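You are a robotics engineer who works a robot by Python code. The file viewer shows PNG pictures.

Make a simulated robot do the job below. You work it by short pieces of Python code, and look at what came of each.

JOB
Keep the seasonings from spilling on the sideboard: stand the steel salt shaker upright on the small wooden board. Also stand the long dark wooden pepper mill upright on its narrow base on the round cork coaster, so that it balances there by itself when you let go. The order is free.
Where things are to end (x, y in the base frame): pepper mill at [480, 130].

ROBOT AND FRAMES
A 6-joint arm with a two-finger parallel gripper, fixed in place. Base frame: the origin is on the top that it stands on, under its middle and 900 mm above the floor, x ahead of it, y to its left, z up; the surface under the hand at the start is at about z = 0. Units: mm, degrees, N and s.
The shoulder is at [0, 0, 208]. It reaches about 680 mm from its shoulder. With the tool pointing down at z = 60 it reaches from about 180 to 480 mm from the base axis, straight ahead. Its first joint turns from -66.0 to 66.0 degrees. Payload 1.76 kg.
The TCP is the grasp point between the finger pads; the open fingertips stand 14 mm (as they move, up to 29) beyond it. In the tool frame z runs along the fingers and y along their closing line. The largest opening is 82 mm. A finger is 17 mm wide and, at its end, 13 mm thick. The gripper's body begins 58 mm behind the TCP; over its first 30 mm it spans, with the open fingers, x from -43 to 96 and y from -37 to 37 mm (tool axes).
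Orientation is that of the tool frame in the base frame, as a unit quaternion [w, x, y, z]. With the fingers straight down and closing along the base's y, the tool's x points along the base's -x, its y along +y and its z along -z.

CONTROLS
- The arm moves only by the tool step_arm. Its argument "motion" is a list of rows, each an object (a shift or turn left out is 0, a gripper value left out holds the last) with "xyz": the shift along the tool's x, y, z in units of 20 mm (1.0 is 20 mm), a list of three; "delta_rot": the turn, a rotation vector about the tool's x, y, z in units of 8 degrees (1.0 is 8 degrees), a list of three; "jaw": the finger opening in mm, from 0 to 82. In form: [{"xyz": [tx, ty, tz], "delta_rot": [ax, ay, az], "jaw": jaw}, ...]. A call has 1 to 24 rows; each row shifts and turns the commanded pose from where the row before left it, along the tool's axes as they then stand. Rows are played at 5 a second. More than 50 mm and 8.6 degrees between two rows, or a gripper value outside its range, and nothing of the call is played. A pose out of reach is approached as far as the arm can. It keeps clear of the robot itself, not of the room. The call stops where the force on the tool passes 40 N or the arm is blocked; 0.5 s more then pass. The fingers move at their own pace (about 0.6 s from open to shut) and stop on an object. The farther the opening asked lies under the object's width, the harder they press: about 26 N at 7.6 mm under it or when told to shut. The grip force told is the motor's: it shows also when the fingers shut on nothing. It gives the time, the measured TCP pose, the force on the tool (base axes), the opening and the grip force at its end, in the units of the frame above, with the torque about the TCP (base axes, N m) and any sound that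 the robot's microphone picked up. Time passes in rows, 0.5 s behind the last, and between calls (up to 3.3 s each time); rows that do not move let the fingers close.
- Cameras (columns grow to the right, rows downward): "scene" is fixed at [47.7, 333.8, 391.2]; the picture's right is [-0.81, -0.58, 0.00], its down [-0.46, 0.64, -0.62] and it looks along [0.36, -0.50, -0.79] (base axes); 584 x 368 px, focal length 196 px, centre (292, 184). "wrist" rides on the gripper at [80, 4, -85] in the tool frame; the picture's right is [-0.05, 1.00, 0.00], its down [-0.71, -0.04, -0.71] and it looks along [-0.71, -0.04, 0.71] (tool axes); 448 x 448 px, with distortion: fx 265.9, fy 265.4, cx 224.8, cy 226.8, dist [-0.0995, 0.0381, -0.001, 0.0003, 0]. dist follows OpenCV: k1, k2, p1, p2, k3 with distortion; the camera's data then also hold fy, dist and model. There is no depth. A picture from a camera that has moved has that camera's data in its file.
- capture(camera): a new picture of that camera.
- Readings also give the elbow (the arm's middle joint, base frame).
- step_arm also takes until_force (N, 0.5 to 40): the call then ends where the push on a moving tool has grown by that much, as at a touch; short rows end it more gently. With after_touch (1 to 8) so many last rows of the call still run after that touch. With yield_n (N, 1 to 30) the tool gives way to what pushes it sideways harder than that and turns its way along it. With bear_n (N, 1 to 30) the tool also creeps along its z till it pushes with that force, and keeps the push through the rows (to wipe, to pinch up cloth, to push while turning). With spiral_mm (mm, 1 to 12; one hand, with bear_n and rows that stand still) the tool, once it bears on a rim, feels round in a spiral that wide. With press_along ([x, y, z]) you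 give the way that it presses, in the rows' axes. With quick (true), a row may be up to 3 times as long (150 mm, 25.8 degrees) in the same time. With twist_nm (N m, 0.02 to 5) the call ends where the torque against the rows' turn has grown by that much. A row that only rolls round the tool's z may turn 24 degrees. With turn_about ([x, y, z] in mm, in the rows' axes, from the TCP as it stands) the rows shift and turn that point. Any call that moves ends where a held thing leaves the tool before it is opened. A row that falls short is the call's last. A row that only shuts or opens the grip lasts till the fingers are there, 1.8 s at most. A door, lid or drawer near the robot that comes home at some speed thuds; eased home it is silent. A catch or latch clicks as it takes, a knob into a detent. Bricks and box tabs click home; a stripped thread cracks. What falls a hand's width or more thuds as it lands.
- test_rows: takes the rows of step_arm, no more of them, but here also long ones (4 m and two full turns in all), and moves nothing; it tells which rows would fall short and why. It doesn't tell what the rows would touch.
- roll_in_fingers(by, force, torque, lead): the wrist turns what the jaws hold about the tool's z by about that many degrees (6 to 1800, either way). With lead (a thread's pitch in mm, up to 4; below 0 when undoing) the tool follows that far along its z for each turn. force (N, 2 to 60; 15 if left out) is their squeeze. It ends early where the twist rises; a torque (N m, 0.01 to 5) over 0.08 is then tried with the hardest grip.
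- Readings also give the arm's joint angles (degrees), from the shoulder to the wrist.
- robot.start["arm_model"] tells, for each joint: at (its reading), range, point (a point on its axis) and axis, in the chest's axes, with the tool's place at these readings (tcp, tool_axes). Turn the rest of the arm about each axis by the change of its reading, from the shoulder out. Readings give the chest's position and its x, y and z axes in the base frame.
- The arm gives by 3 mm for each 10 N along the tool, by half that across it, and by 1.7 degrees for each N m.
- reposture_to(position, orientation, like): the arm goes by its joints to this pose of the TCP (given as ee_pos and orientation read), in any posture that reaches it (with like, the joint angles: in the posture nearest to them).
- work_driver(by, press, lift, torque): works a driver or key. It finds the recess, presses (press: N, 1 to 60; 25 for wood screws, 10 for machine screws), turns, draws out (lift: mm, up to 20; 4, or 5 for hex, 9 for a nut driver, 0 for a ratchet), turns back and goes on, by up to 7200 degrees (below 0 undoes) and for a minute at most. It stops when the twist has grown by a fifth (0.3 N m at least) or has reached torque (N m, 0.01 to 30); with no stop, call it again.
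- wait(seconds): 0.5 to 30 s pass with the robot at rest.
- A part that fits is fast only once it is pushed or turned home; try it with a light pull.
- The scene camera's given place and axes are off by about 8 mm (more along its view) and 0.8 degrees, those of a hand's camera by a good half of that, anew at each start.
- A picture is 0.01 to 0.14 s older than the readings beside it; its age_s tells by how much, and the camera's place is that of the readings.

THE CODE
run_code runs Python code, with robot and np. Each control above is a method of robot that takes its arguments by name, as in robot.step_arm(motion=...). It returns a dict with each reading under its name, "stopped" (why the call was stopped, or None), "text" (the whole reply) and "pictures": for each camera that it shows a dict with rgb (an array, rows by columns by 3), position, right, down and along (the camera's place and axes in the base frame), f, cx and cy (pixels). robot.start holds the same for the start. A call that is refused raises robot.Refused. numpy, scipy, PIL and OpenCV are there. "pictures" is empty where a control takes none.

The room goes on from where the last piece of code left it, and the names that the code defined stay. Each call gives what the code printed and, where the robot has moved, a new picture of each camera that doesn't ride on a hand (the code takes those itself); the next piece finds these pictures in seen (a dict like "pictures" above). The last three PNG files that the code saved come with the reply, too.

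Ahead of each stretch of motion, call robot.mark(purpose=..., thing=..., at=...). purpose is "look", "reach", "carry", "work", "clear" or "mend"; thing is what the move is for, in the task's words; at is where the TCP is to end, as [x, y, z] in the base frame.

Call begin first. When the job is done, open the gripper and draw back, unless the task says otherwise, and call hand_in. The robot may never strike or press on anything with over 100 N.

Request:
begin()

```text
The code runs in /workdir/runs/start0.
time: 0.0
ee_pos: [287.7, -73.9, 299.2]
orientation: [0.0, -0.001, 1.0, 0.0]
wrist_force: [-0.6, 0.1, 0.2]
wrist_torque: [0.02, -0.01, 0.0]
grip_width: 81.6
grasp_force: 0.1
joint angles: [14.3, 7.1, 0.0, 74.5, 0.1, 98.3, -14.4]
elbow: [49.2, -12.5, 433.3]
chest position: [0.7, -0.7, 208.4]
chest axes: [[1.0, -0.0002, 0.0], [0.0002, 1.0, 0.0], [0.0, 0.0, 1.0]]
at 0 s; pictures: scene
```

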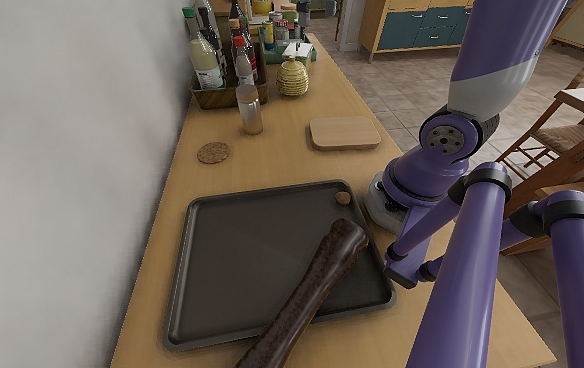

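```python
from PIL import Image
import cv2, json
print(robot.start.keys())
print(robot.start['arm_model'])
s=robot.capture(camera='scene'); w=robot.capture(camera='wrist')
print(s.keys())
for r in (s,w):
    for k,p in r['pictures'].items():
        print(k,{a:b for a,b in p.items() if a!='rgb'})
S0=s['pictures']['scene']; W0=w['pictures']['wrist']
Image.fromarray(S0['rgb']).resize((1752,1104),Image.LANCZOS).save('s0.png')
Image.fromarray(W0['rgb']).resize((896,896),Image.LANCZOS).save('w0.png')
```

```text
dict_keys(['stopped', 'text', 'time', 'ee_pos', 'orientation', 'wrist_force', 'wrist_torque', 'grip_width', 'grasp_force', 'joint angles', 'elbow', 'chest position', 'chest axes', 'pictures', 'arm_model'])
{'at': [14.32, 7.13, 0.0, 74.54, 0.09, 98.28, -14.4], 'range': [[-64.0, 64.0], [-84.0, 118.0], [0.0, 0.0], [2.0, 147.0], [-84.0, 84.0], [-115.0, 115.0], [-172.0, 172.0]], 'point': [[0.0, 0.0, -108.0], [0.0, 0.0, 0.0], [8.3, -2.1, 68.6], [51.5, -13.1, 225.6], [237.9, -60.7, 278.8], [287.3, -73.4, 286.2], [287.4, -73.4, 225.2]], 'axis': [[0.0, 0.0, -1.0], [0.2473, 0.9689, 0.0], [0.0, 0.0, 0.0], [0.2473, 0.9689, 0.0], [0.1404, -0.0358, -0.9894], [0.2487, 0.9686, 0.0002], [0.001, 0.0, -1.0]], 'slides': [False, False, False, False, False, False, False], 'tcp': [287.5, -73.4, 91.8], 'tool_axes': [[-1.0, 0.0001, -0.001], [0.0001, 1.0, 0.0], [0.001, 0.0, -1.0]]}
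dict_keys(['stopped', 'text', 'taken', 'pictures'])
scene {'position': array([ 47.7, 333.8, 391.2]), 'right': array([-0.812 , -0.5836,  0.    ]), 'down': array([-0.4602,  0.6402, -0.6151]), 'along': array([ 0.359 , -0.4995, -0.7885]), 'f': 195.7, 'cx': 292.0, 'cy': 184.0, 'age_s': 0.045}
wrist {'position': array([207.6, -69.6, 383.7]), 'right': array([0.0531, 0.9986, 0.002 ]), 'down': array([ 0.7048, -0.0389,  0.7083]), 'along': array([ 0.7074, -0.0362, -0.7059]), 'f': 265.9, 'cx': 224.8, 'cy': 226.8, 'fy': 265.4, 'dist': array([-0.0995,  0.0381, -0.001 ,  0.0003,  0.    ]), 'model': 'radial', 'age_s': 0.025}
at 0 s; pictures: s0.png, w0.png
```

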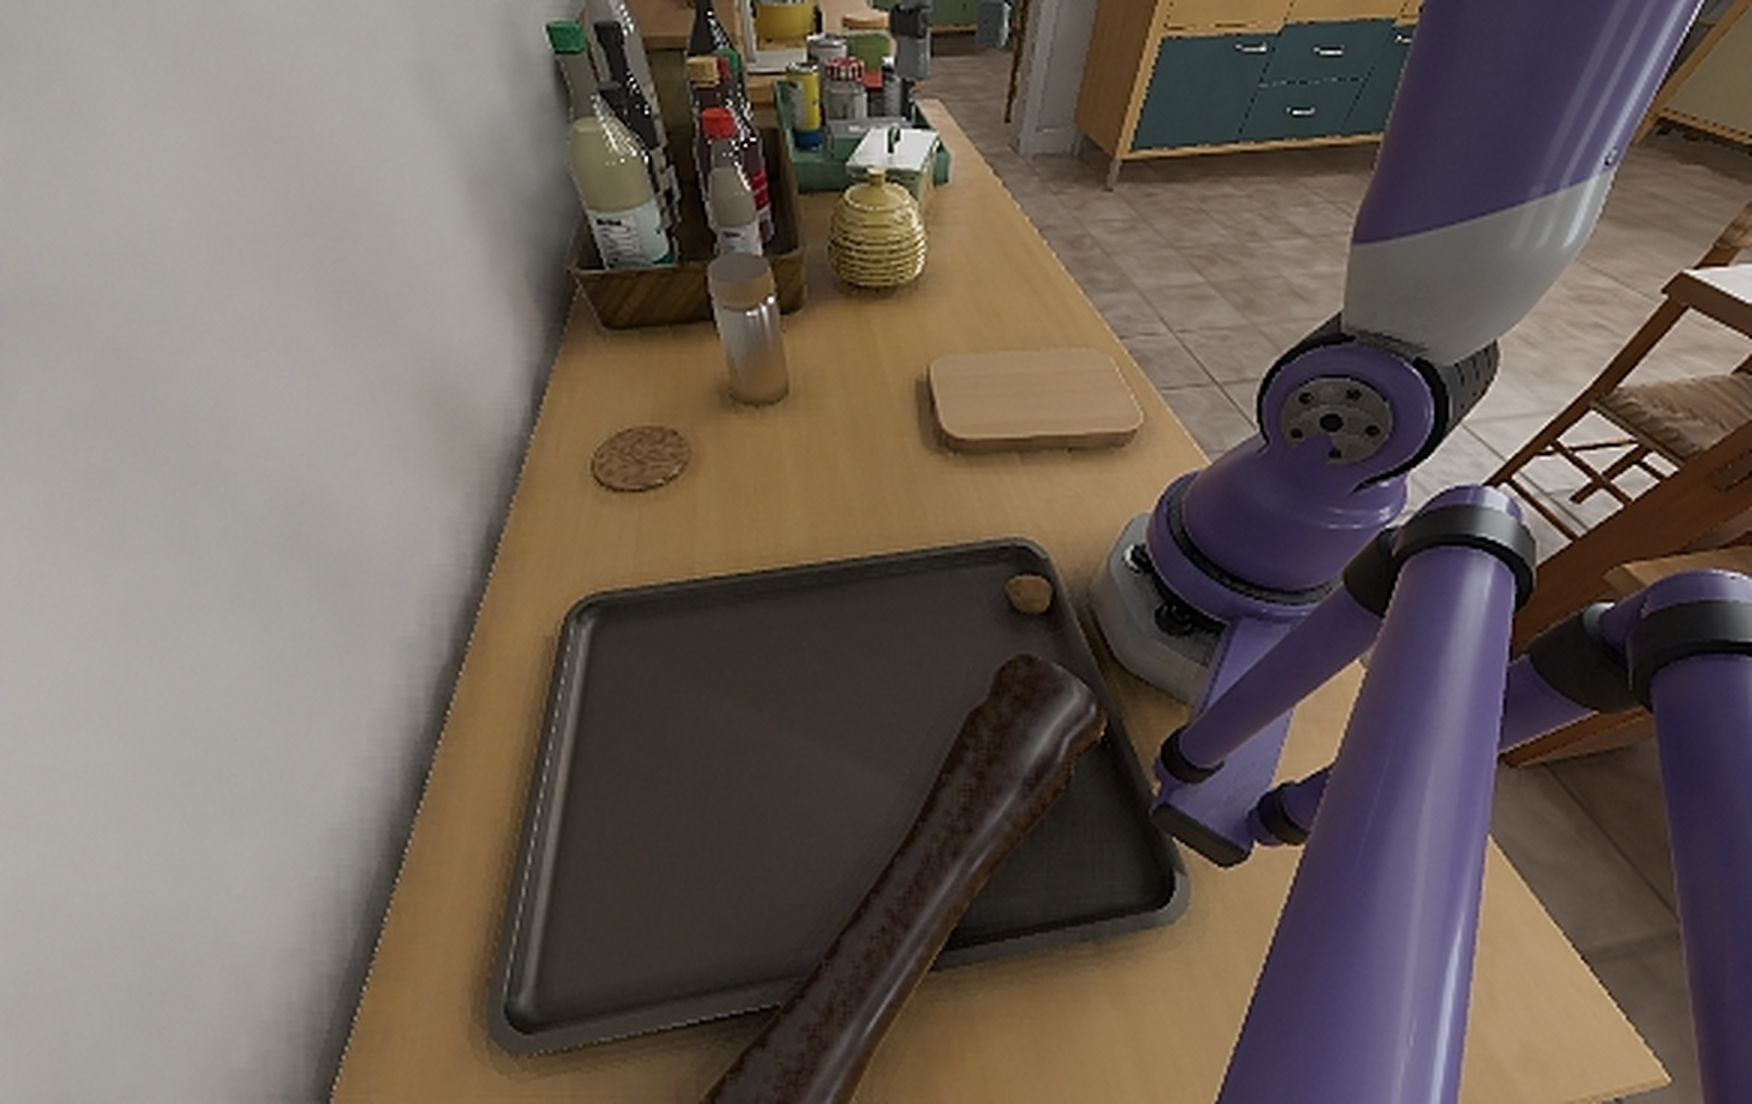

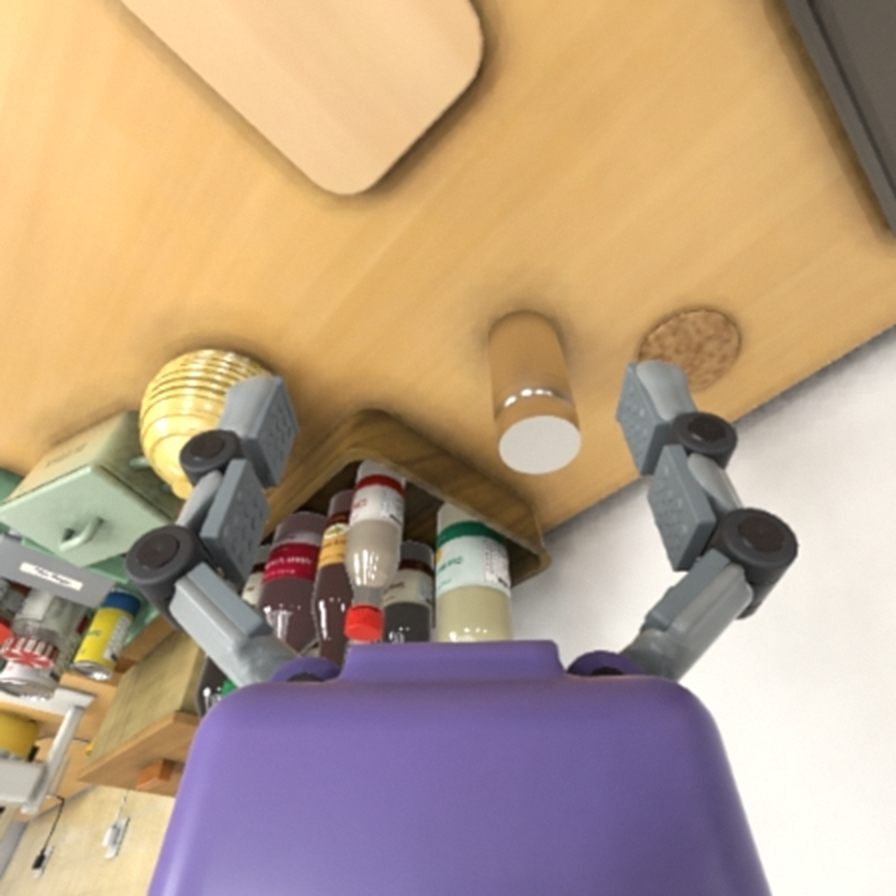

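```python
from scipy.spatial.transform import Rotation as Rot
np.set_printoptions(precision=2,suppress=True)
def ray(P,u,v):
    if 'dist' in P:
        K=np.array([[P['f'],0,P['cx']],[0,P['fy'],P['cy']],[0,0,1.]])
        x,y=cv2.undistortPoints(np.array([[[u,v]]],float),K,np.array(P['dist']))[0,0]
    else:
        x,y=(u-P['cx'])/P['f'],(v-P['cy'])/P['f']
    d=x*np.array(P['right'])+y*np.array(P['down'])+np.array(P['along'])
    return np.array(P['position'],float),d/np.linalg.norm(d)
def gnd(P,u,v,z=0):
    o,d=ray(P,u,v); return o+d*(z-o[2])/d[2]
def proj(P,X):
    X=np.atleast_2d(X)-np.array(P['position'])
    c=np.stack([X@P['right'],X@P['down'],X@P['along']],1)
    x,y=c[:,0]/c[:,2],c[:,1]/c[:,2]
    if 'dist' in P:
        k1,k2,p1,p2,k3=P['dist']; r2=x*x+y*y; k=1+k1*r2+k2*r2**2+k3*r2**3
        x,y=x*k+2*p1*x*y+p2*(r2+2*x*x), y*k+p1*(r2+2*y*y)+2*p2*x*y
        return np.stack([P['f']*x+P['cx'],P['fy']*y+P['cy']],1)
    return np.stack([P['f']*x+P['cx'],P['f']*y+P['cy']],1)
def tri(obs):
    A=np.zeros((3,3));b=np.zeros(3);R=[]
    for P,u,v in obs:
        o,d=ray(P,u,v);M=np.eye(3)-np.outer(d,d);A+=M;b+=M@o;R.append((o,M))
    X=np.linalg.solve(A,b);return X,[round(float(np.linalg.norm(M@(X-o))),1) for o,M in R]
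def crop(P,box,k,name):
    im=Image.fromarray(P['rgb']).crop(box); im.resize((im.width*k,im.height*k),Image.BICUBIC).save(name)
print('coaster',gnd(S0,641/3,458/3,4),gnd(W0,690/2,348/2,4),tri([(S0,641/3,458/3),(W0,345,174)]))
print('shaker top',tri([(S0,739/3,268/3),(W0,540/2,444/2)]))
print('shaker base',gnd(S0,757/3,385/3),gnd(W0,526/2,338/2))
for n,u,v in [('board',930,362),('b',1105,348),('b',1143,425),('b',945,442),('tray',570,600),('tray',1035,537),('tray',1192,905),('tray',495,1055),('mill end',1055,700),('mill',790,1100),('edge',335,1100),('edge',575,300),('edge',1668,1080),('edge',935,100),('nut',1028,594)]:
    print(n,gnd(S0,u/3,v/3,0),gnd(S0,u/3,v/3,25))
# top view
def top(P,z=0,x0=-150,x1=750,y0=-450,y1=650,s=1):
    xs=np.arange(x1,x0,-1/s);ys=np.arange(y1,y0,-1/s)
    X,Y=np.meshgrid(xs,ys,indexing='ij');pts=np.stack([X.ravel(),Y.ravel(),np.full(X.size,z)],1)
    uv=proj(P,pts).astype(np.float32); dep=(pts-P['position'])@P['along'];uv[dep<10]=-1
    uv=uv.reshape(*X.shape,2)
    im=cv2.remap(P['rgb'],uv[...,0],uv[...,1],cv2.INTER_CUBIC)
    for x in range(int(np.ceil(x0/100))*100,x1,100):
        r=int((x1-x)*s);im[r-1:r,::3]=(0,255,255);cv2.putText(im,str(x),(2,r-3),0,.45,(255,255,0),1)
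    for y in range(int(np.ceil(y0/100))*100,y1,100):
        c=int((y1-y)*s);im[::3,c-1:c]=(0,255,255);cv2.putText(im,str(y),(c+2,14),0,.45,(255,255,0),1)
    return im
Image.fromarray(top(S0)).save('t.png')
Image.fromarray(top(W0)).save('tw.png')
crop(S0,(220,190,400,368),6,'c.png')
```

```text
coaster [472.88 127.07   4.  ] [470.93 124.21   4.  ] (array([473.71, 125.98,   1.82]), [1.1, 1.1])
shaker top (array([455.22, -22.15, 131.36]), [0.3, 0.3])
shaker base [465.01 -25.38   0.  ] [457.53 -17.6    0.  ]
board [ 335.24 -170.84    0.  ] [ 316.86 -138.59   25.  ]
b [ 185.31 -312.51    0.  ] [ 176.52 -271.2    25.  ]
b [ 100.98 -205.39    0.  ] [  97.58 -170.93   25.  ]
b [250.95 -65.99   0.  ] [237.96 -40.44  25.  ]
tray [394.97 267.11   0.  ] [372.78 271.38  25.  ]
tray [124.06  -7.35   0.  ] [119.18  14.45  25.  ]
tray [-72.11 189.02   0.  ] [-64.45 198.27  25.  ]
tray [193.91 461.     0.  ] [184.57 452.87  25.  ]
mill end [ 45.8  119.85   0.  ] [ 45.92 133.52  25.  ]
mill [ 61.59 386.5    0.  ] [ 60.71 383.13  25.  ]
edge [242.26 516.34   0.  ] [229.82 504.68  25.  ]
edge [773.32 -20.56   0.  ] [726.95   2.09  25.  ]
edge [-287.69  126.48    0.  ] [-266.25  139.73   25.  ]
edge [ 832.35 -971.71    0.  ] [ 782.21 -888.28   25.  ]
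nut [102.14  49.6    0.  ] [98.66 67.76 25.  ]
at 0 s; pictures: t.png, tw.png, c.png
```

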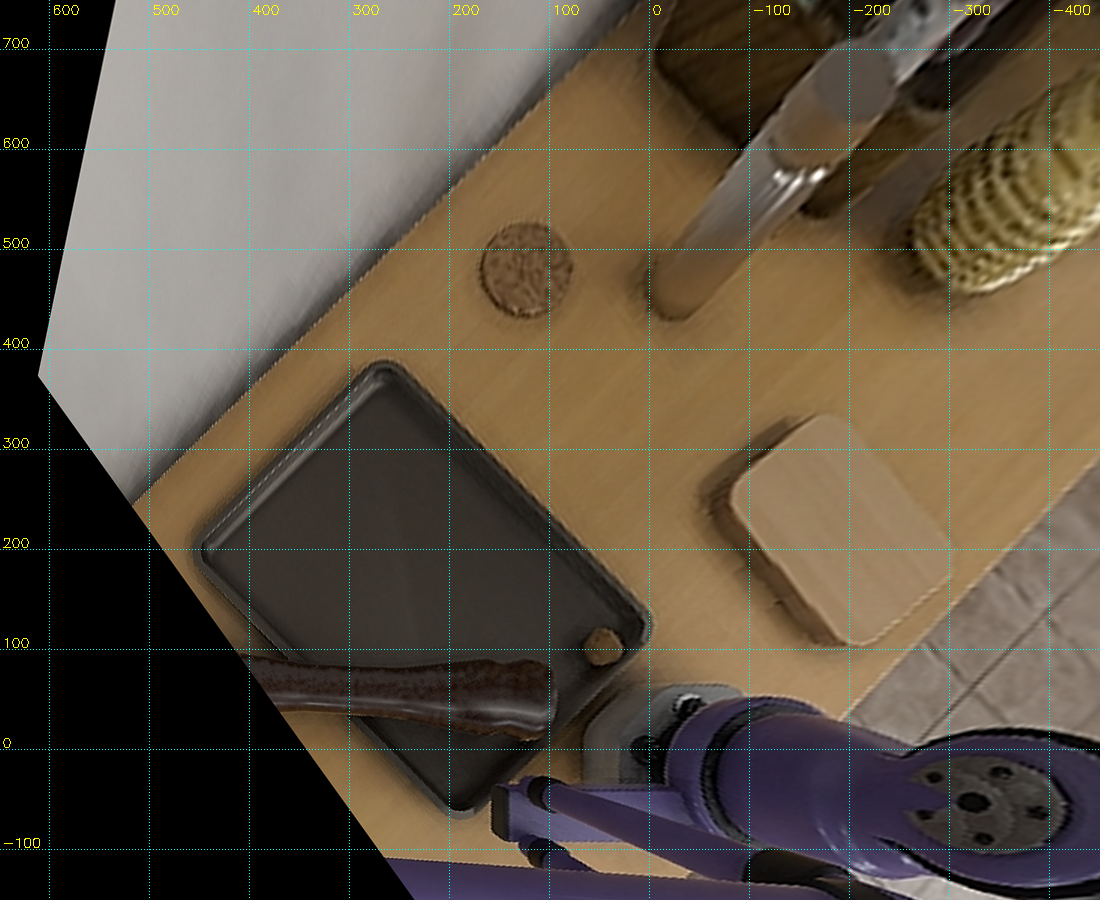

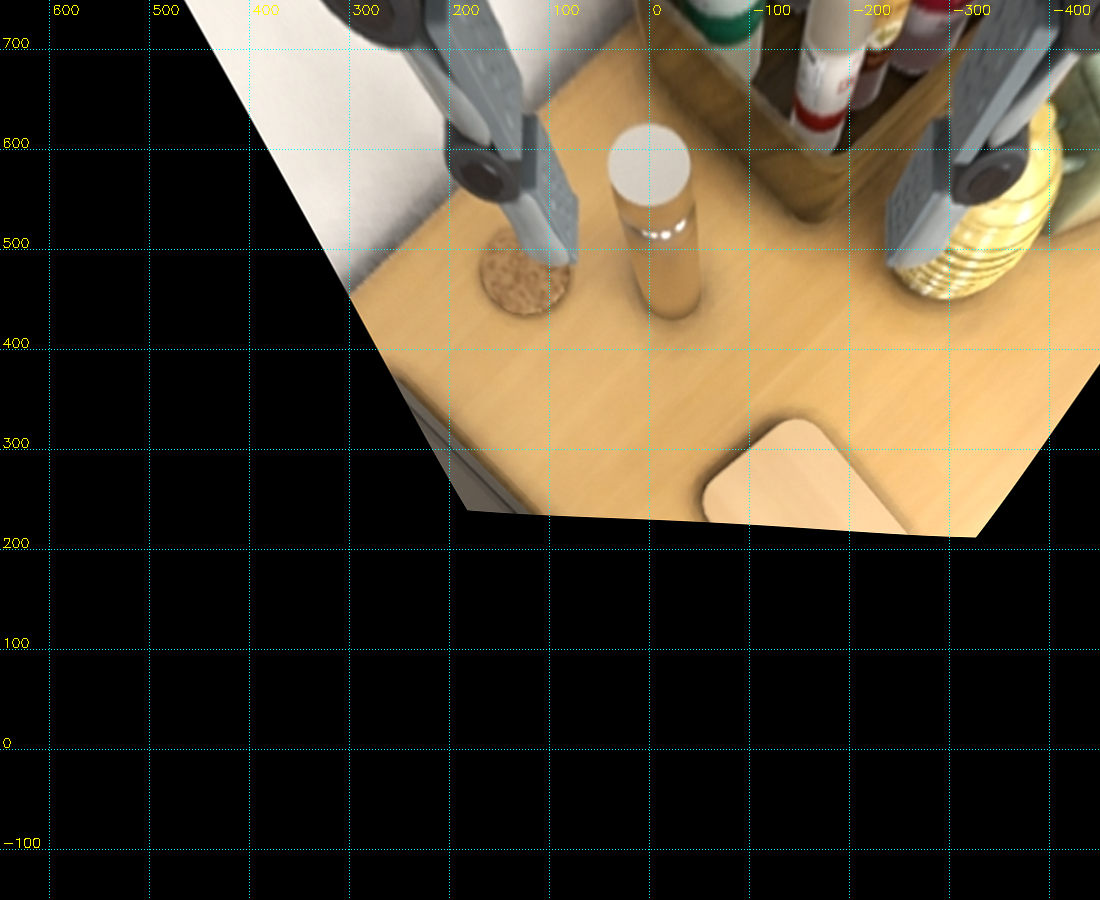

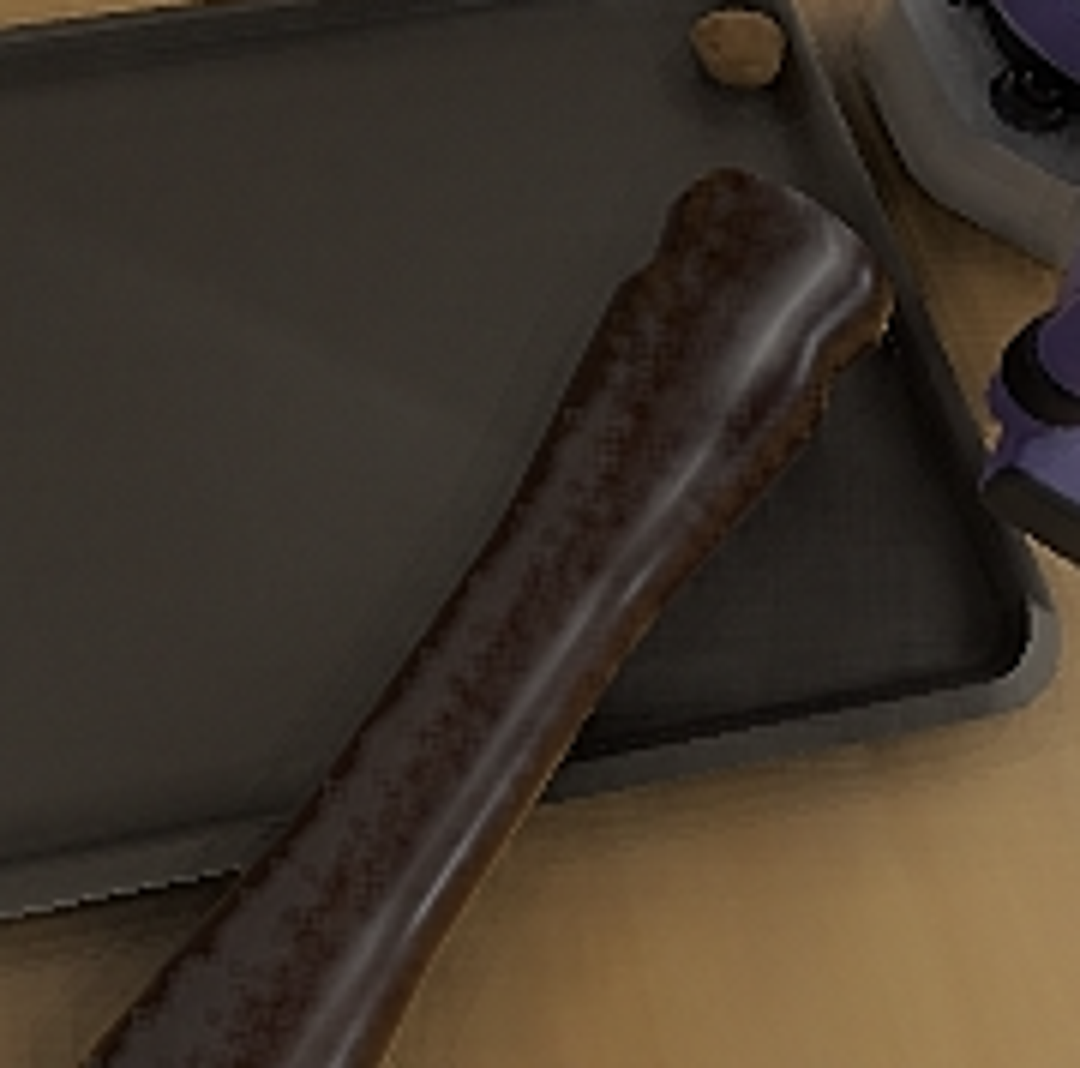

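```python
from scipy.optimize import least_squares
AM=robot.start['arm_model']; CH=np.array(robot.start['chest position'])
q_at=np.array(AM['at']); PT=np.array(AM['point']); AX=np.array(AM['axis']); RG=np.array(AM['range'])
TA=np.array(AM['tool_axes']).T
def fk(q,links=False):
    R=np.eye(3);t=np.zeros(3);L=[]
    for i in range(7):
        L.append(R@PT[i]+t+CH)
        if i==2: continue
        a=AX[i]/np.linalg.norm(AX[i]);Ri=Rot.from_rotvec(a*np.radians(q[i]-q_at[i])).as_matrix()
        t=R@(PT[i]-Ri@PT[i])+t;R=R@Ri
    p=R@np.array(AM['tcp'])+t+CH
    return (p,R@TA,L) if links else (p,R@TA)
IDX=[0,1,3,4,5,6]
def ik(p,R,q0=None):
    q0=q_at.copy() if q0 is None else np.array(q0,float)
    def f(x):
        q=np.zeros(7);q[IDX]=x;pp,RR=fk(q)
        return np.r_[pp-p,200*Rot.from_matrix(RR@R.T).as_rotvec()]
    x0=np.clip(q0[IDX],RG[IDX,0]+1e-3,RG[IDX,1]-1e-3)
    r=least_squares(f,x0,bounds=(RG[IDX,0],RG[IDX,1]))
    q=np.zeros(7);q[IDX]=r.x;return q,np.linalg.norm(r.fun)
def q2R(q): return Rot.from_quat([q[1],q[2],q[3],q[0]]).as_matrix()
def Rz(a): return Rot.from_euler('z',a,degrees=True).as_matrix()
def Ry(a): return Rot.from_euler('y',a,degrees=True).as_matrix()
def Rx(a): return Rot.from_euler('x',a,degrees=True).as_matrix()
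RD=np.diag([-1.,1,-1])
def RT(yaw,tilt): return Rz(yaw)@Ry(-tilt)@RD   # tilt>0: fingers point outward
print(fk(q_at)[0], RT(0,20))
for p,R in [([456,-21,100],RT(-3,0)),([456,-21,100],RT(-3,20)),([456,-21,160],RT(-3,20)),([215,-170,120],RT(-38,20)),([480,130,160],RT(15,90)),([480,130,160],RT(15,75))]:
    print(p,ik(np.array(p,float),R))
# board height from two views
crop(S0,(295,105,395,160),10,'c1.png')
crop(S0,(220,70,285,145),12,'c2.png')
crop(W0,(220,140,320,250),8,'c3.png')
print(robot.test_rows(motion=[{'xyz':[-2,0,0],'delta_rot':[0,1,0]}]))
```

```text
[288.2 -74.1 300.2] [[-0.94  0.    0.34]
 [ 0.    1.    0.  ]
 [-0.34  0.   -0.94]]
[456, -21, 100] (array([ 2.56, 56.48,  0.  , 43.89,  0.02, 79.63,  0.43]), np.float64(3.6657578485917564e-13))
[456, -21, 100] (array([ 2.45, 36.67,  0.  , 81.44,  0.27, 41.9 ,  0.34]), np.float64(2.4305807996836034e-12))
[456, -21, 160] (array([ 2.44, 32.  ,  0.  , 74.7 ,  0.33, 53.31,  0.26]), np.float64(1.2223918161692702e-12))
[215, -170, 120] (array([ 38.46,  -6.91,   0.  , 135.8 ,  -0.17,  31.12,  -0.34]), np.float64(1.6211859440581598e-13))
[480, 130, 160] (array([-15.66,  39.55,   0.  , 113.1 ,   1.45, -62.64,   1.27]), np.float64(2.076809372353315e-13))
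[480, 130, 160] (array([-15.51,  30.57,   0.  , 112.25,   0.63, -37.81,   0.51]), np.float64(8.948595221482017e-12))
{'stopped': None, 'text': 'every row is in reach', 'every row is in reach': '', 'pictures': {}}
at 0 s; pictures: scene, c1.png, c2.png, c3.png
```

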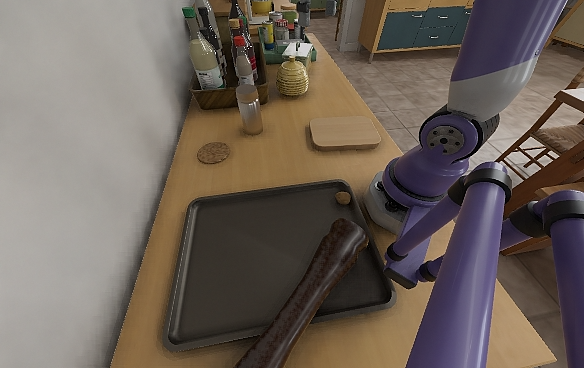

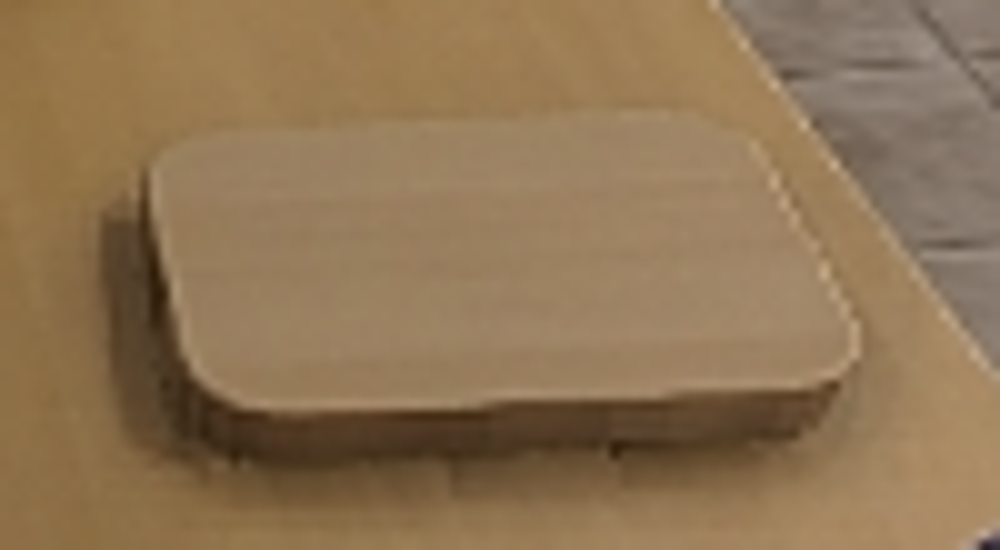

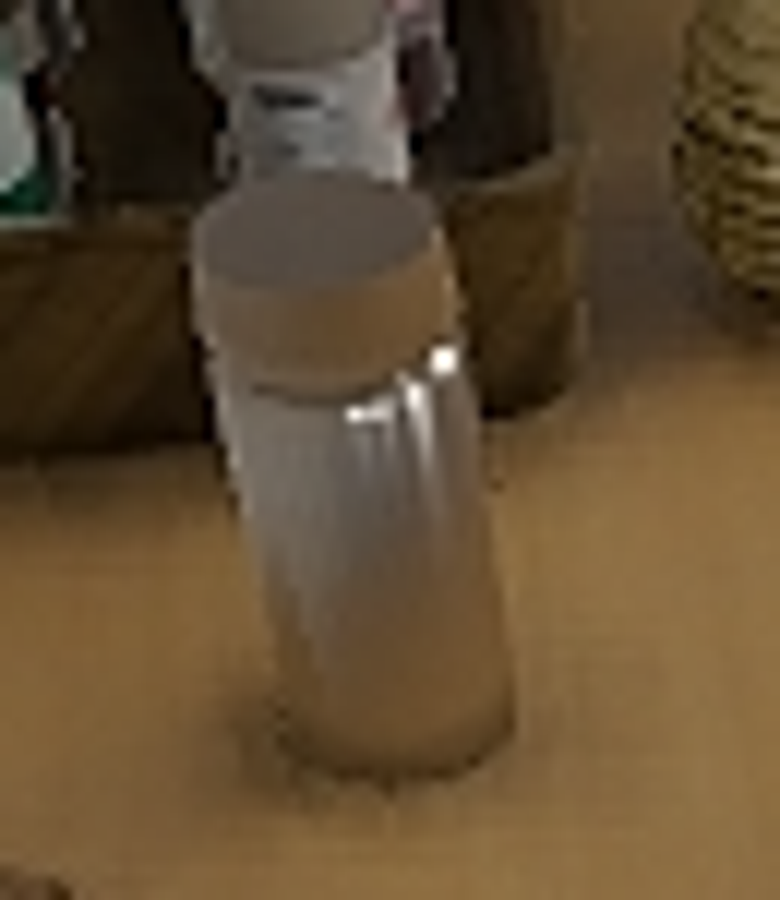

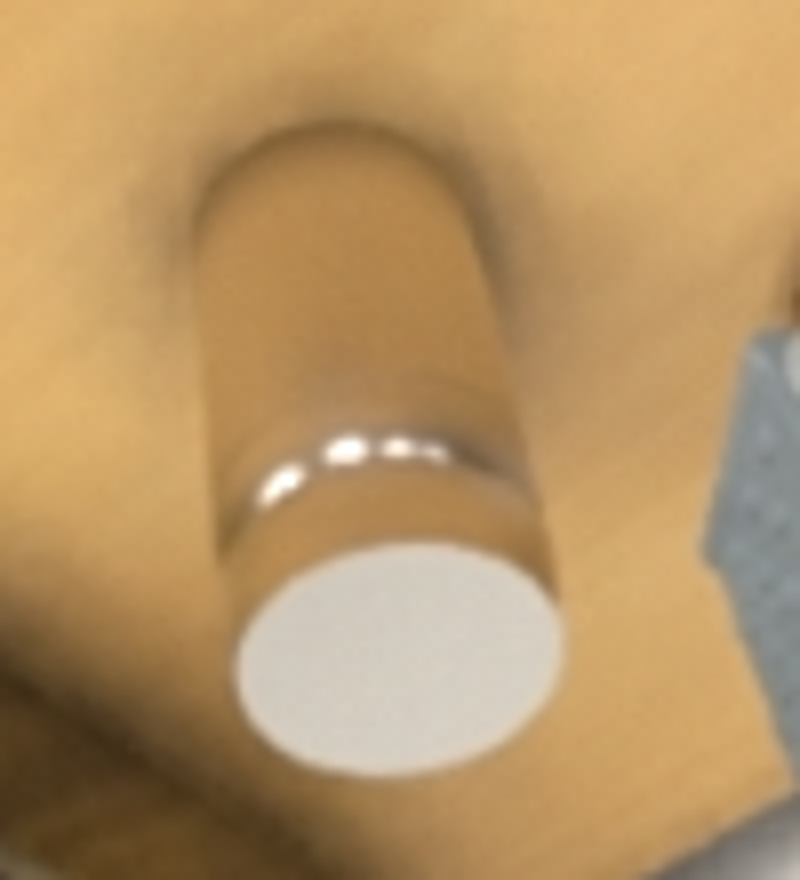

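```python
from scipy.spatial.transform import Slerp, RotationSpline
from scipy.interpolate import CubicSpline, PchipInterpolator
cur={'p':np.array(robot.start['ee_pos'],float),'R':q2R(robot.start['orientation']),'q':np.array(robot.start['joint angles'])}
def poses_to_rows(poses,p0=None,R0=None,jaws=None):
    p=cur['p'] if p0 is None else p0;R=cur['R'] if R0 is None else R0;rows=[]
    for i,(pp,RR) in enumerate(poses):
        row={'xyz':(R.T@(pp-p)/20).round(5).tolist(),'delta_rot':(np.degrees(Rot.from_matrix(R.T@RR).as_rotvec())/8).round(5).tolist()}
        if jaws is not None and jaws[i] is not None: row['jaw']=float(jaws[i])
        rows.append(row);p,R=pp,RR
    return rows
def path(wps,vmax=35,wmax=7,n=None,p0=None,R0=None):
    P=[cur['p'] if p0 is None else p0]+[np.array(w[0],float) for w in wps];Rs=[cur['R'] if R0 is None else R0]+[w[1] for w in wps]
    d=[max(np.linalg.norm(P[i+1]-P[i])/vmax,np.degrees(Rot.from_matrix(Rs[i].T@Rs[i+1]).magnitude())/wmax,1e-3) for i in range(len(wps))]
    s=np.r_[0,np.cumsum(d)]
    fp=PchipInterpolator(s,np.array(P)) if len(wps)>1 else (lambda t:P[0]+(P[1]-P[0])*t/s[-1])
    fr=Slerp(s,Rot.from_matrix(np.array(Rs)))
    if n is None: n=int(np.ceil(s[-1]))+2
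    v=np.minimum(1,np.minimum(np.arange(1,n+1),np.arange(n,0,-1))/2.6);t=np.cumsum(v)/v.sum()*s[-1];t[-1]=s[-1]
    return [(np.array(fp(x)),fr(min(x,s[-1])).as_matrix()) for x in t]
def show(r):
    print({k:r[k] for k in ['stopped','time','ee_pos','orientation','wrist_force','wrist_torque','grip_width','grasp_force','joint angles'] if k in r})
    if 'sound' in r['text']: print(r['text'])
def run(poses,jaws=None,**kw):
    global last
    rows=poses_to_rows(poses,jaws=jaws)
    r=robot.step_arm(motion=rows,**kw);show(r);last=r
    cur['q']=np.array(r['joint angles'])
    if r['stopped']: cur['p']=np.array(r['ee_pos'],float);cur['R']=q2R(r['orientation'])
    else: cur['p'],cur['R']=poses[-1]
    print('cmd-meas',cur['p']-np.array(r['ee_pos']),np.degrees(Rot.from_matrix(cur['R']@q2R(r['orientation']).T).as_rotvec()))
    return r
def cap(c,name=None,k=2):
    P=robot.capture(camera=c)['pictures'][c]
    if name: im=Image.fromarray(P['rgb']);im.resize((im.width*k,im.height*k),Image.LANCZOS).save(name)
    return P
def circ(c,r,ax=(0,0,1),n=60):
    ax=np.array(ax,float);ax/=np.linalg.norm(ax);a=np.cross(ax,[1,0,0.] if abs(ax[0])<.9 else [0,1.,0]);a/=np.linalg.norm(a);b=np.cross(ax,a)
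    t=np.linspace(0,2*np.pi,n);return np.array(c)+r*(np.outer(np.cos(t),a)+np.outer(np.sin(t),b))
def overlay(P,curves,name,k=2,box=None):
    im=np.array(Image.fromarray(P['rgb']).resize((P['rgb'].shape[1]*k,P['rgb'].shape[0]*k),Image.BICUBIC))
    for c in curves:
        uv=(proj(P,c)+.5)*k-.5
        cv2.polylines(im,[np.round(uv*16).astype(np.int32)],False,(0,255,0),1,cv2.LINE_AA,4)
    if box: im=im[box[1]*k:box[3]*k,box[0]*k:box[2]*k]
    Image.fromarray(im).save(name)
Rg=RT(-3,15); G=np.array([456,-21,92.])
pre=G-Rg[:,2]*75
ps=path([(pre,Rg)],vmax=32)
print(len(ps),pre,robot.test_rows(motion=poses_to_rows(ps))['text'])
robot.mark(purpose='reach',thing='steel salt shaker',at=G.tolist())
r=run(ps)
W1=cap('wrist')
overlay(W1,[circ([455.2,-22.1,131.4],26.7),circ([455.2,-22.1,0],28.5)],'w.png')
```

```text
9 [436.62 -19.98 164.44] would fall short: row 4, 5, 6, 7, 8, 9 (row 4: joint 4 at its end (1 is at the shoulder); short by 17.0 mm and 1.0 degrees; another posture of the arm reaches the last pose)
{'stopped': None, 'time': 1.6, 'ee_pos': [342.0, -53.8, 252.5], 'orientation': [0.044, 0.007, 0.999, 0.0], 'wrist_force': [-0.3, -0.6, -0.6], 'wrist_torque': [0.01, -0.03, -0.03], 'grip_width': 81.6, 'grasp_force': 0.1, 'joint angles': [10.6, 14.1, 0.0, 76.7, -8.4, 84.1, -1.3]}
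cmd-meas [ 94.62  33.82 -88.06] [-0.37 -9.95 -2.2 ]
at 2 s; pictures: scene, w.png
```

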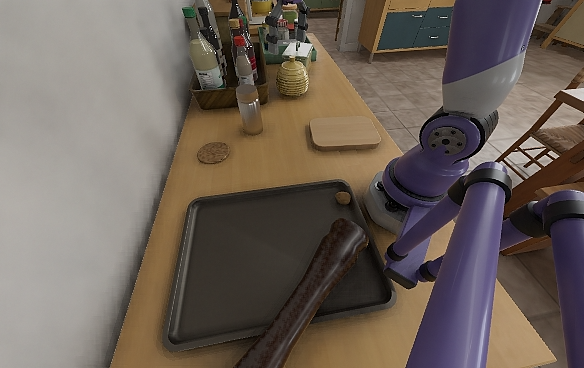

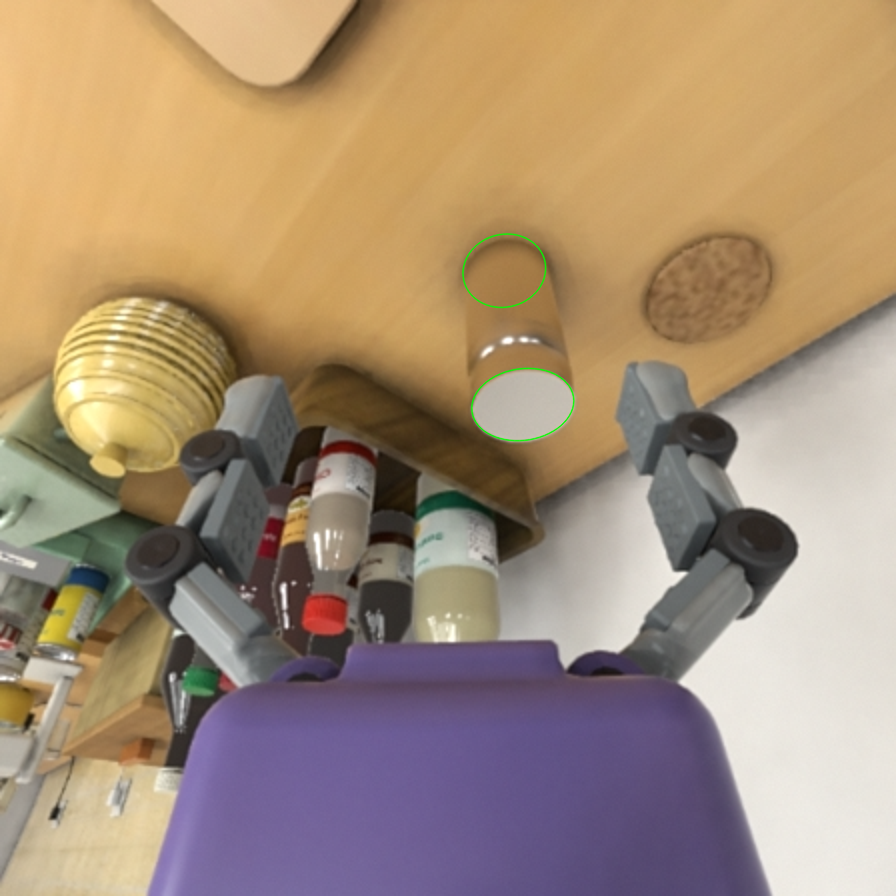

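```python
print(last['text'])
def sync(r=None):
    r=last if r is None else r
    cur['p']=np.array(r['ee_pos'],float);cur['R']=q2R(r['orientation']);cur['q']=np.array(r['joint angles'])
sync()
print(fk(cur['q'])[0],cur['p'])
def jpath(wps,vmax=35,wmax=7,n=None,q0=None,p0=None,R0=None):
    """joint-space spline through cartesian waypoints (or joint vectors)"""
    p0=cur['p'] if p0 is None else p0;R0=cur['R'] if R0 is None else R0
    qs=[np.array(cur['q'] if q0 is None else q0,float)]
    pf,Rf=fk(qs[0]);dp=p0-pf;dR=Rot.from_matrix(R0@Rf.T).as_rotvec()
    for w in wps:
        if len(w)==7: qs.append(np.array(w,float));continue
        q,e=ik(np.array(w[0],float),w[1],w[2] if len(w)>2 else qs[-1]);assert e<.5,(w,q,e);qs.append(q)
    qs=np.array(qs);s=np.r_[0,np.cumsum(np.linalg.norm(np.diff(qs,axis=0),axis=1)+1e-3)]
    f=PchipInterpolator(s,qs) if len(qs)>2 else (lambda t:qs[0]+(qs[1]-qs[0])*t/s[-1])
    ss=np.linspace(0,s[-1],200);F=[fk(f(x)) for x in ss]
    c=np.r_[0,np.cumsum([max(np.linalg.norm(F[i+1][0]-F[i][0])/vmax,np.degrees(Rot.from_matrix(F[i][1].T@F[i+1][1]).magnitude())/wmax,np.abs(f(ss[i+1])-f(ss[i])).max()/9) for i in range(199)])]
    if n is None: n=int(np.ceil(c[-1]))+2
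    v=np.minimum(1,np.minimum(np.arange(1,n+1),np.arange(n,0,-1))/2.6);t=np.cumsum(v)/v.sum()
    out=[];Q=[]
    for x in t:
        q=f(np.interp(x*c[-1],c,ss));p,R=fk(q);w=max(0,1-x*2.5)
        out.append((p+dp*w,Rot.from_rotvec(dR*w).as_matrix()@R));Q.append(q)
    jpath.Q=np.array(Q)
    return out
def ok(ps):
    t=robot.test_rows(motion=poses_to_rows(ps))['text'];print(len(ps),t);return t.startswith('every row')
Rg=RT(-2.6,15); G=np.array([456.5,-21,92.])
pre=G-Rg[:,2]*70
ps=jpath([(pre,Rg,[2.5,30,0,70,0,60,0])],vmax=32)
print(jpath.Q)
if ok(ps):
    r=run(ps)
    W2=cap('wrist')
    overlay(W2,[circ([455.2,-22.1,131.4],26.7),circ([455.2,-22.1,0],28.5)],'w.png')
```

```text
time: 1.6
ee_pos: [342.0, -53.8, 252.5]
orientation: [0.044, 0.007, 0.999, 0.0]
wrist_force: [-0.3, -0.6, -0.6]
wrist_torque: [0.01, -0.03, -0.03]
grip_width: 81.6
grasp_force: 0.1
joint angles: [10.6, 14.1, 0.0, 76.7, -8.4, 84.1, -1.3]
elbow: [79.3, -13.1, 426.6]
out of reach, approached as far as the arm can: row 4 (row 4: joint 4 at its end (1 is at the shoulder); short by 16.0 mm and 1.0 degrees)
joints allow a turn about the tool's z of: [250.0, -90.0]
chest position: [0.7, -0.7, 208.4]
chest axes: [[1.0, 0.0, 0.0], [0.0, 1.0, 0.0], [0.0, 0.0, 1.0]]
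[343.3  -54.14 253.48] [342.  -53.8 252.5]
[[10.04 15.3   0.   76.55 -7.81 82.36 -1.21]
 [ 8.91 17.72  0.   76.26 -6.63 78.85 -1.02]
 [ 7.42 20.9   0.   75.88 -5.07 74.22 -0.78]
 [ 5.91 24.15  0.   75.48 -3.49 69.51 -0.53]
 [ 4.37 27.45  0.   75.08 -1.87 64.71 -0.28]
 [ 3.15 30.05  0.   74.77 -0.6  60.95 -0.08]
 [ 2.54 31.36  0.   74.61  0.04 59.04  0.02]]
7 every row is in reach
{'stopped': None, 'time': 3.4, 'ee_pos': [437.7, -22.0, 158.4], 'orientation': [0.133, 0.026, 0.991, -0.005], 'wrist_force': [-0.5, -0.5, 0.1], 'wrist_torque': [0.0, 0.0, 0.01], 'grip_width': 81.6, 'grasp_force': 0.1, 'joint angles': [2.7, 31.4, 0.0, 74.5, 0.4, 58.8, 0.0]}
cmd-meas [0.7  1.82 1.21] [0.19 0.28 0.43]
at 3 s; pictures: scene, w.png
```

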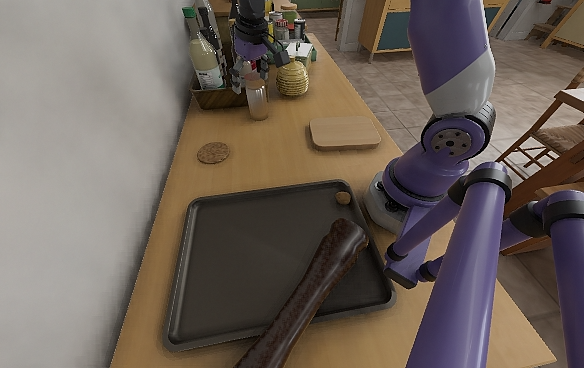

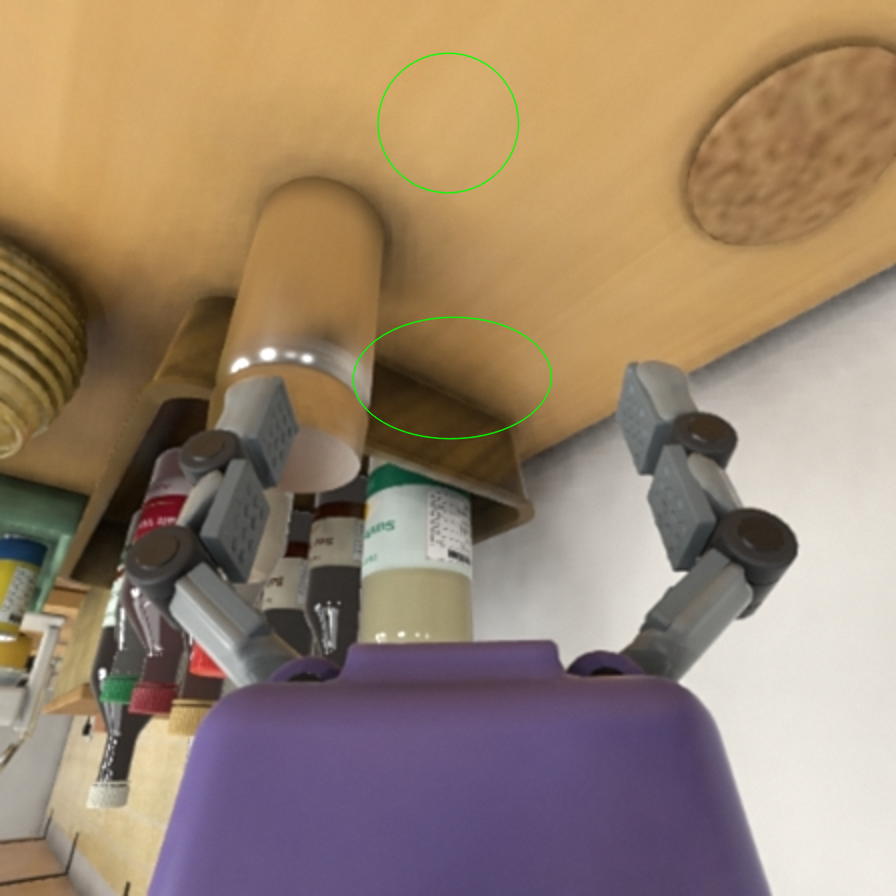

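```python
print(last['text'])
S2=cap('scene'); W2b=cap('wrist','w.png')
print(np.abs(W2b['rgb'].astype(int)-W2['rgb']).mean(), np.abs(S2['rgb'].astype(int)-seen['scene']['rgb']).mean())
crop(S2,(200,20,320,170),7,'c1.png')
print(gnd(W2b,316/2,177/2),gnd(W2b,258/2,222/2),gnd(W2b,385/2,235/2))
d=np.abs(S2['rgb'].astype(int)-S0['rgb']).max(2).clip(0,60)*4
Image.fromarray(d.astype(np.uint8)).resize((1168,736)).save('d.png')
```

```text
time: 3.4
ee_pos: [437.7, -22.0, 158.4]
orientation: [0.133, 0.026, 0.991, -0.005]
wrist_force: [-0.5, -0.5, 0.1]
wrist_torque: [0.0, 0.0, 0.01]
grip_width: 81.6
grasp_force: 0.1
joint angles: [2.7, 31.4, 0.0, 74.5, 0.4, 58.8, 0.0]
elbow: [139.7, -6.9, 392.7]
joints allow a turn about the tool's z of: [170.0, -170.0]
chest position: [0.7, -0.7, 208.4]
chest axes: [[1.0, 0.0, 0.0], [0.0, 1.0, 0.0], [0.0, 0.0, 1.0]]
1.230477054102891 0.7981499404407385
[469.14 -81.74   0.  ] [ 487.79 -116.4     0.  ] [503.18 -57.87   0.  ]
at 3 s; pictures: w.png, c1.png, d.png
```

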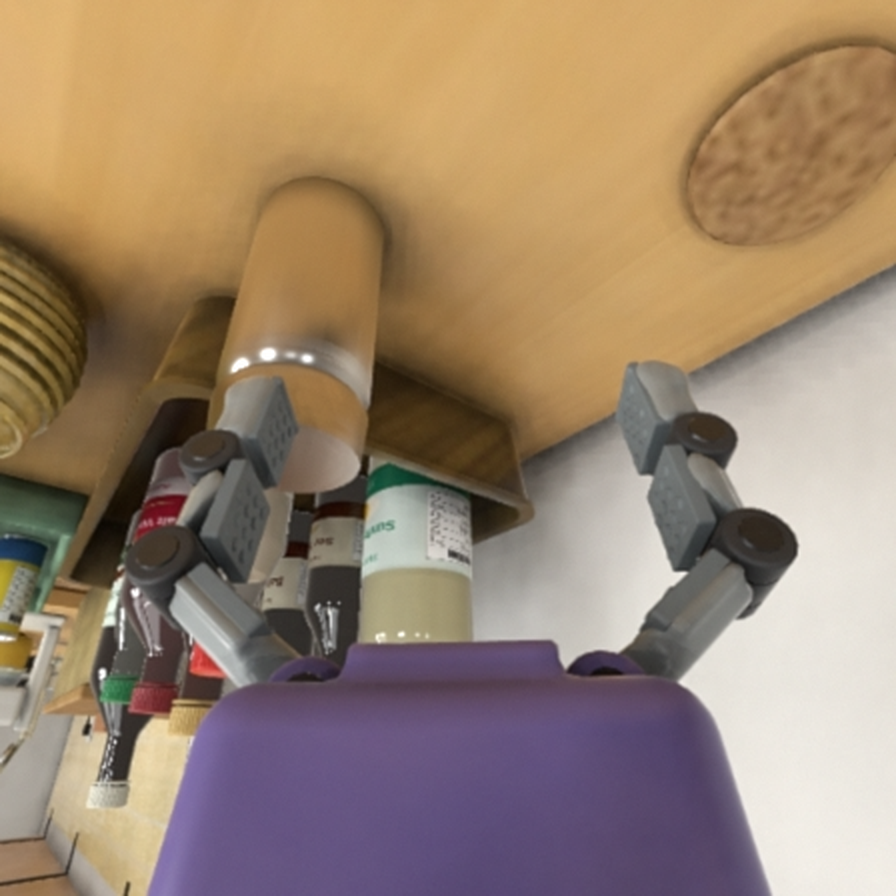

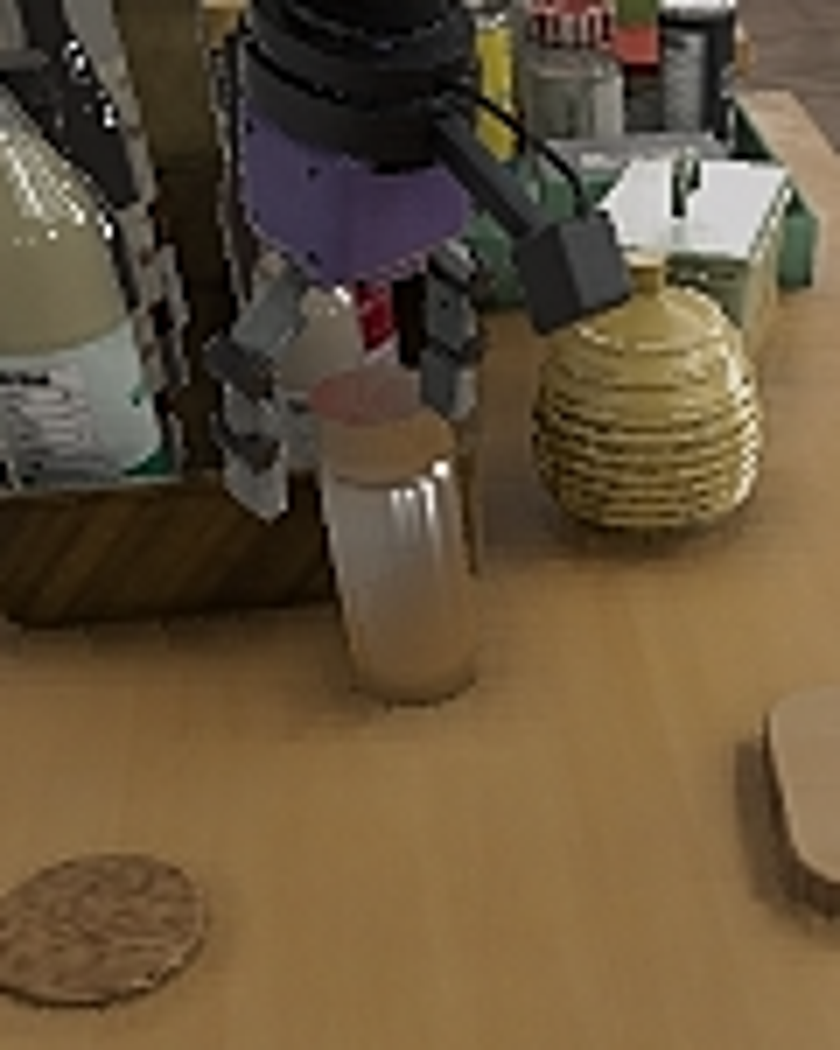

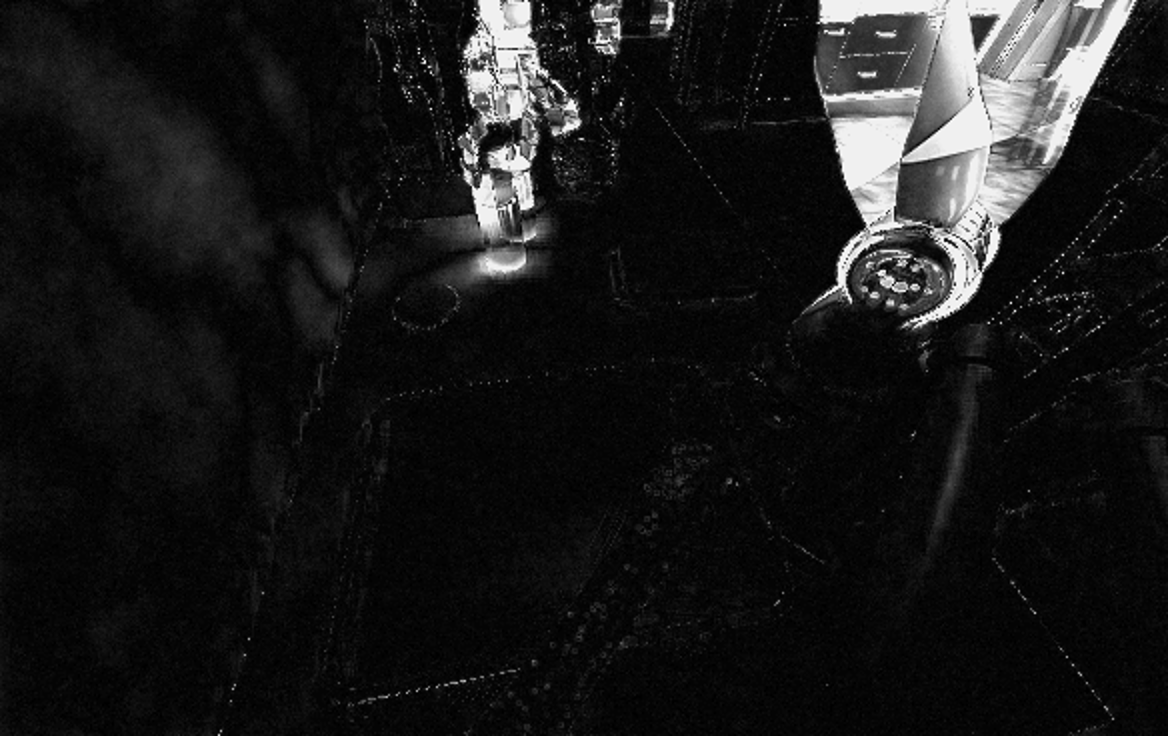

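```python
print(tri([(S2,200+366/7-.5,20+398/7-.5),(W2b,284/2,459/2)]))
c=[495,-86.5]
cs=[circ(c+[131.4],26.7),circ(c+[0],28.5),circ(c+[103],28.5)]
overlay(W2b,cs,'w.png',k=4,box=(70,70,230,270))
overlay(S2,cs,'s.png',k=10,box=(230,60,290,130))
# board outline at several heights from the two views
for z in (12,16,20):
    print(z,'scene',[gnd(S0,295+u/10-.5,105+v/10-.5,z)[:2] for u,v in [(165,280),(450,120),(810,240),(520,402)]])
    print('  wrist',[gnd(W0,u/2,v/2,z)[:2] for u,v in [(200,77),(290,162),(400,157),(460,97),(478,15)]])
Image.fromarray(np.hstack([top(S0,16,50,380,-330,0,2),top(W0,16,50,380,-330,0,2)])).save('t.png')
```

```text
(array([490.01, -82.69, 133.03]), [2.2, 2.2])
12 scene [array([ 290.52, -104.71]), array([ 258.66, -233.32]), array([ 136.04, -240.54]), array([ 176.17, -117.03])]
  wrist [array([ 253.5 , -220.64]), array([ 304.91, -178.35]), array([ 306.86, -106.26]), array([274.69, -66.16]), array([234.78, -54.51])]
16 scene [array([ 287.96, -100.08]), array([ 256.44, -227.34]), array([ 135.11, -234.48]), array([ 174.81, -112.27])]
  wrist [array([ 253.01, -219.01]), array([ 303.86, -177.18]), array([ 305.79, -105.87]), array([273.96, -66.2 ]), array([234.48, -54.68])]
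20 scene [array([285.4 , -95.45]), array([ 254.21, -221.36]), array([ 134.18, -228.43]), array([ 173.46, -107.52])]
  wrist [array([ 252.52, -217.39]), array([ 302.81, -176.01]), array([ 304.72, -105.47]), array([273.24, -66.24]), array([234.19, -54.84])]
at 3 s; pictures: w.png, s.png, t.png
```

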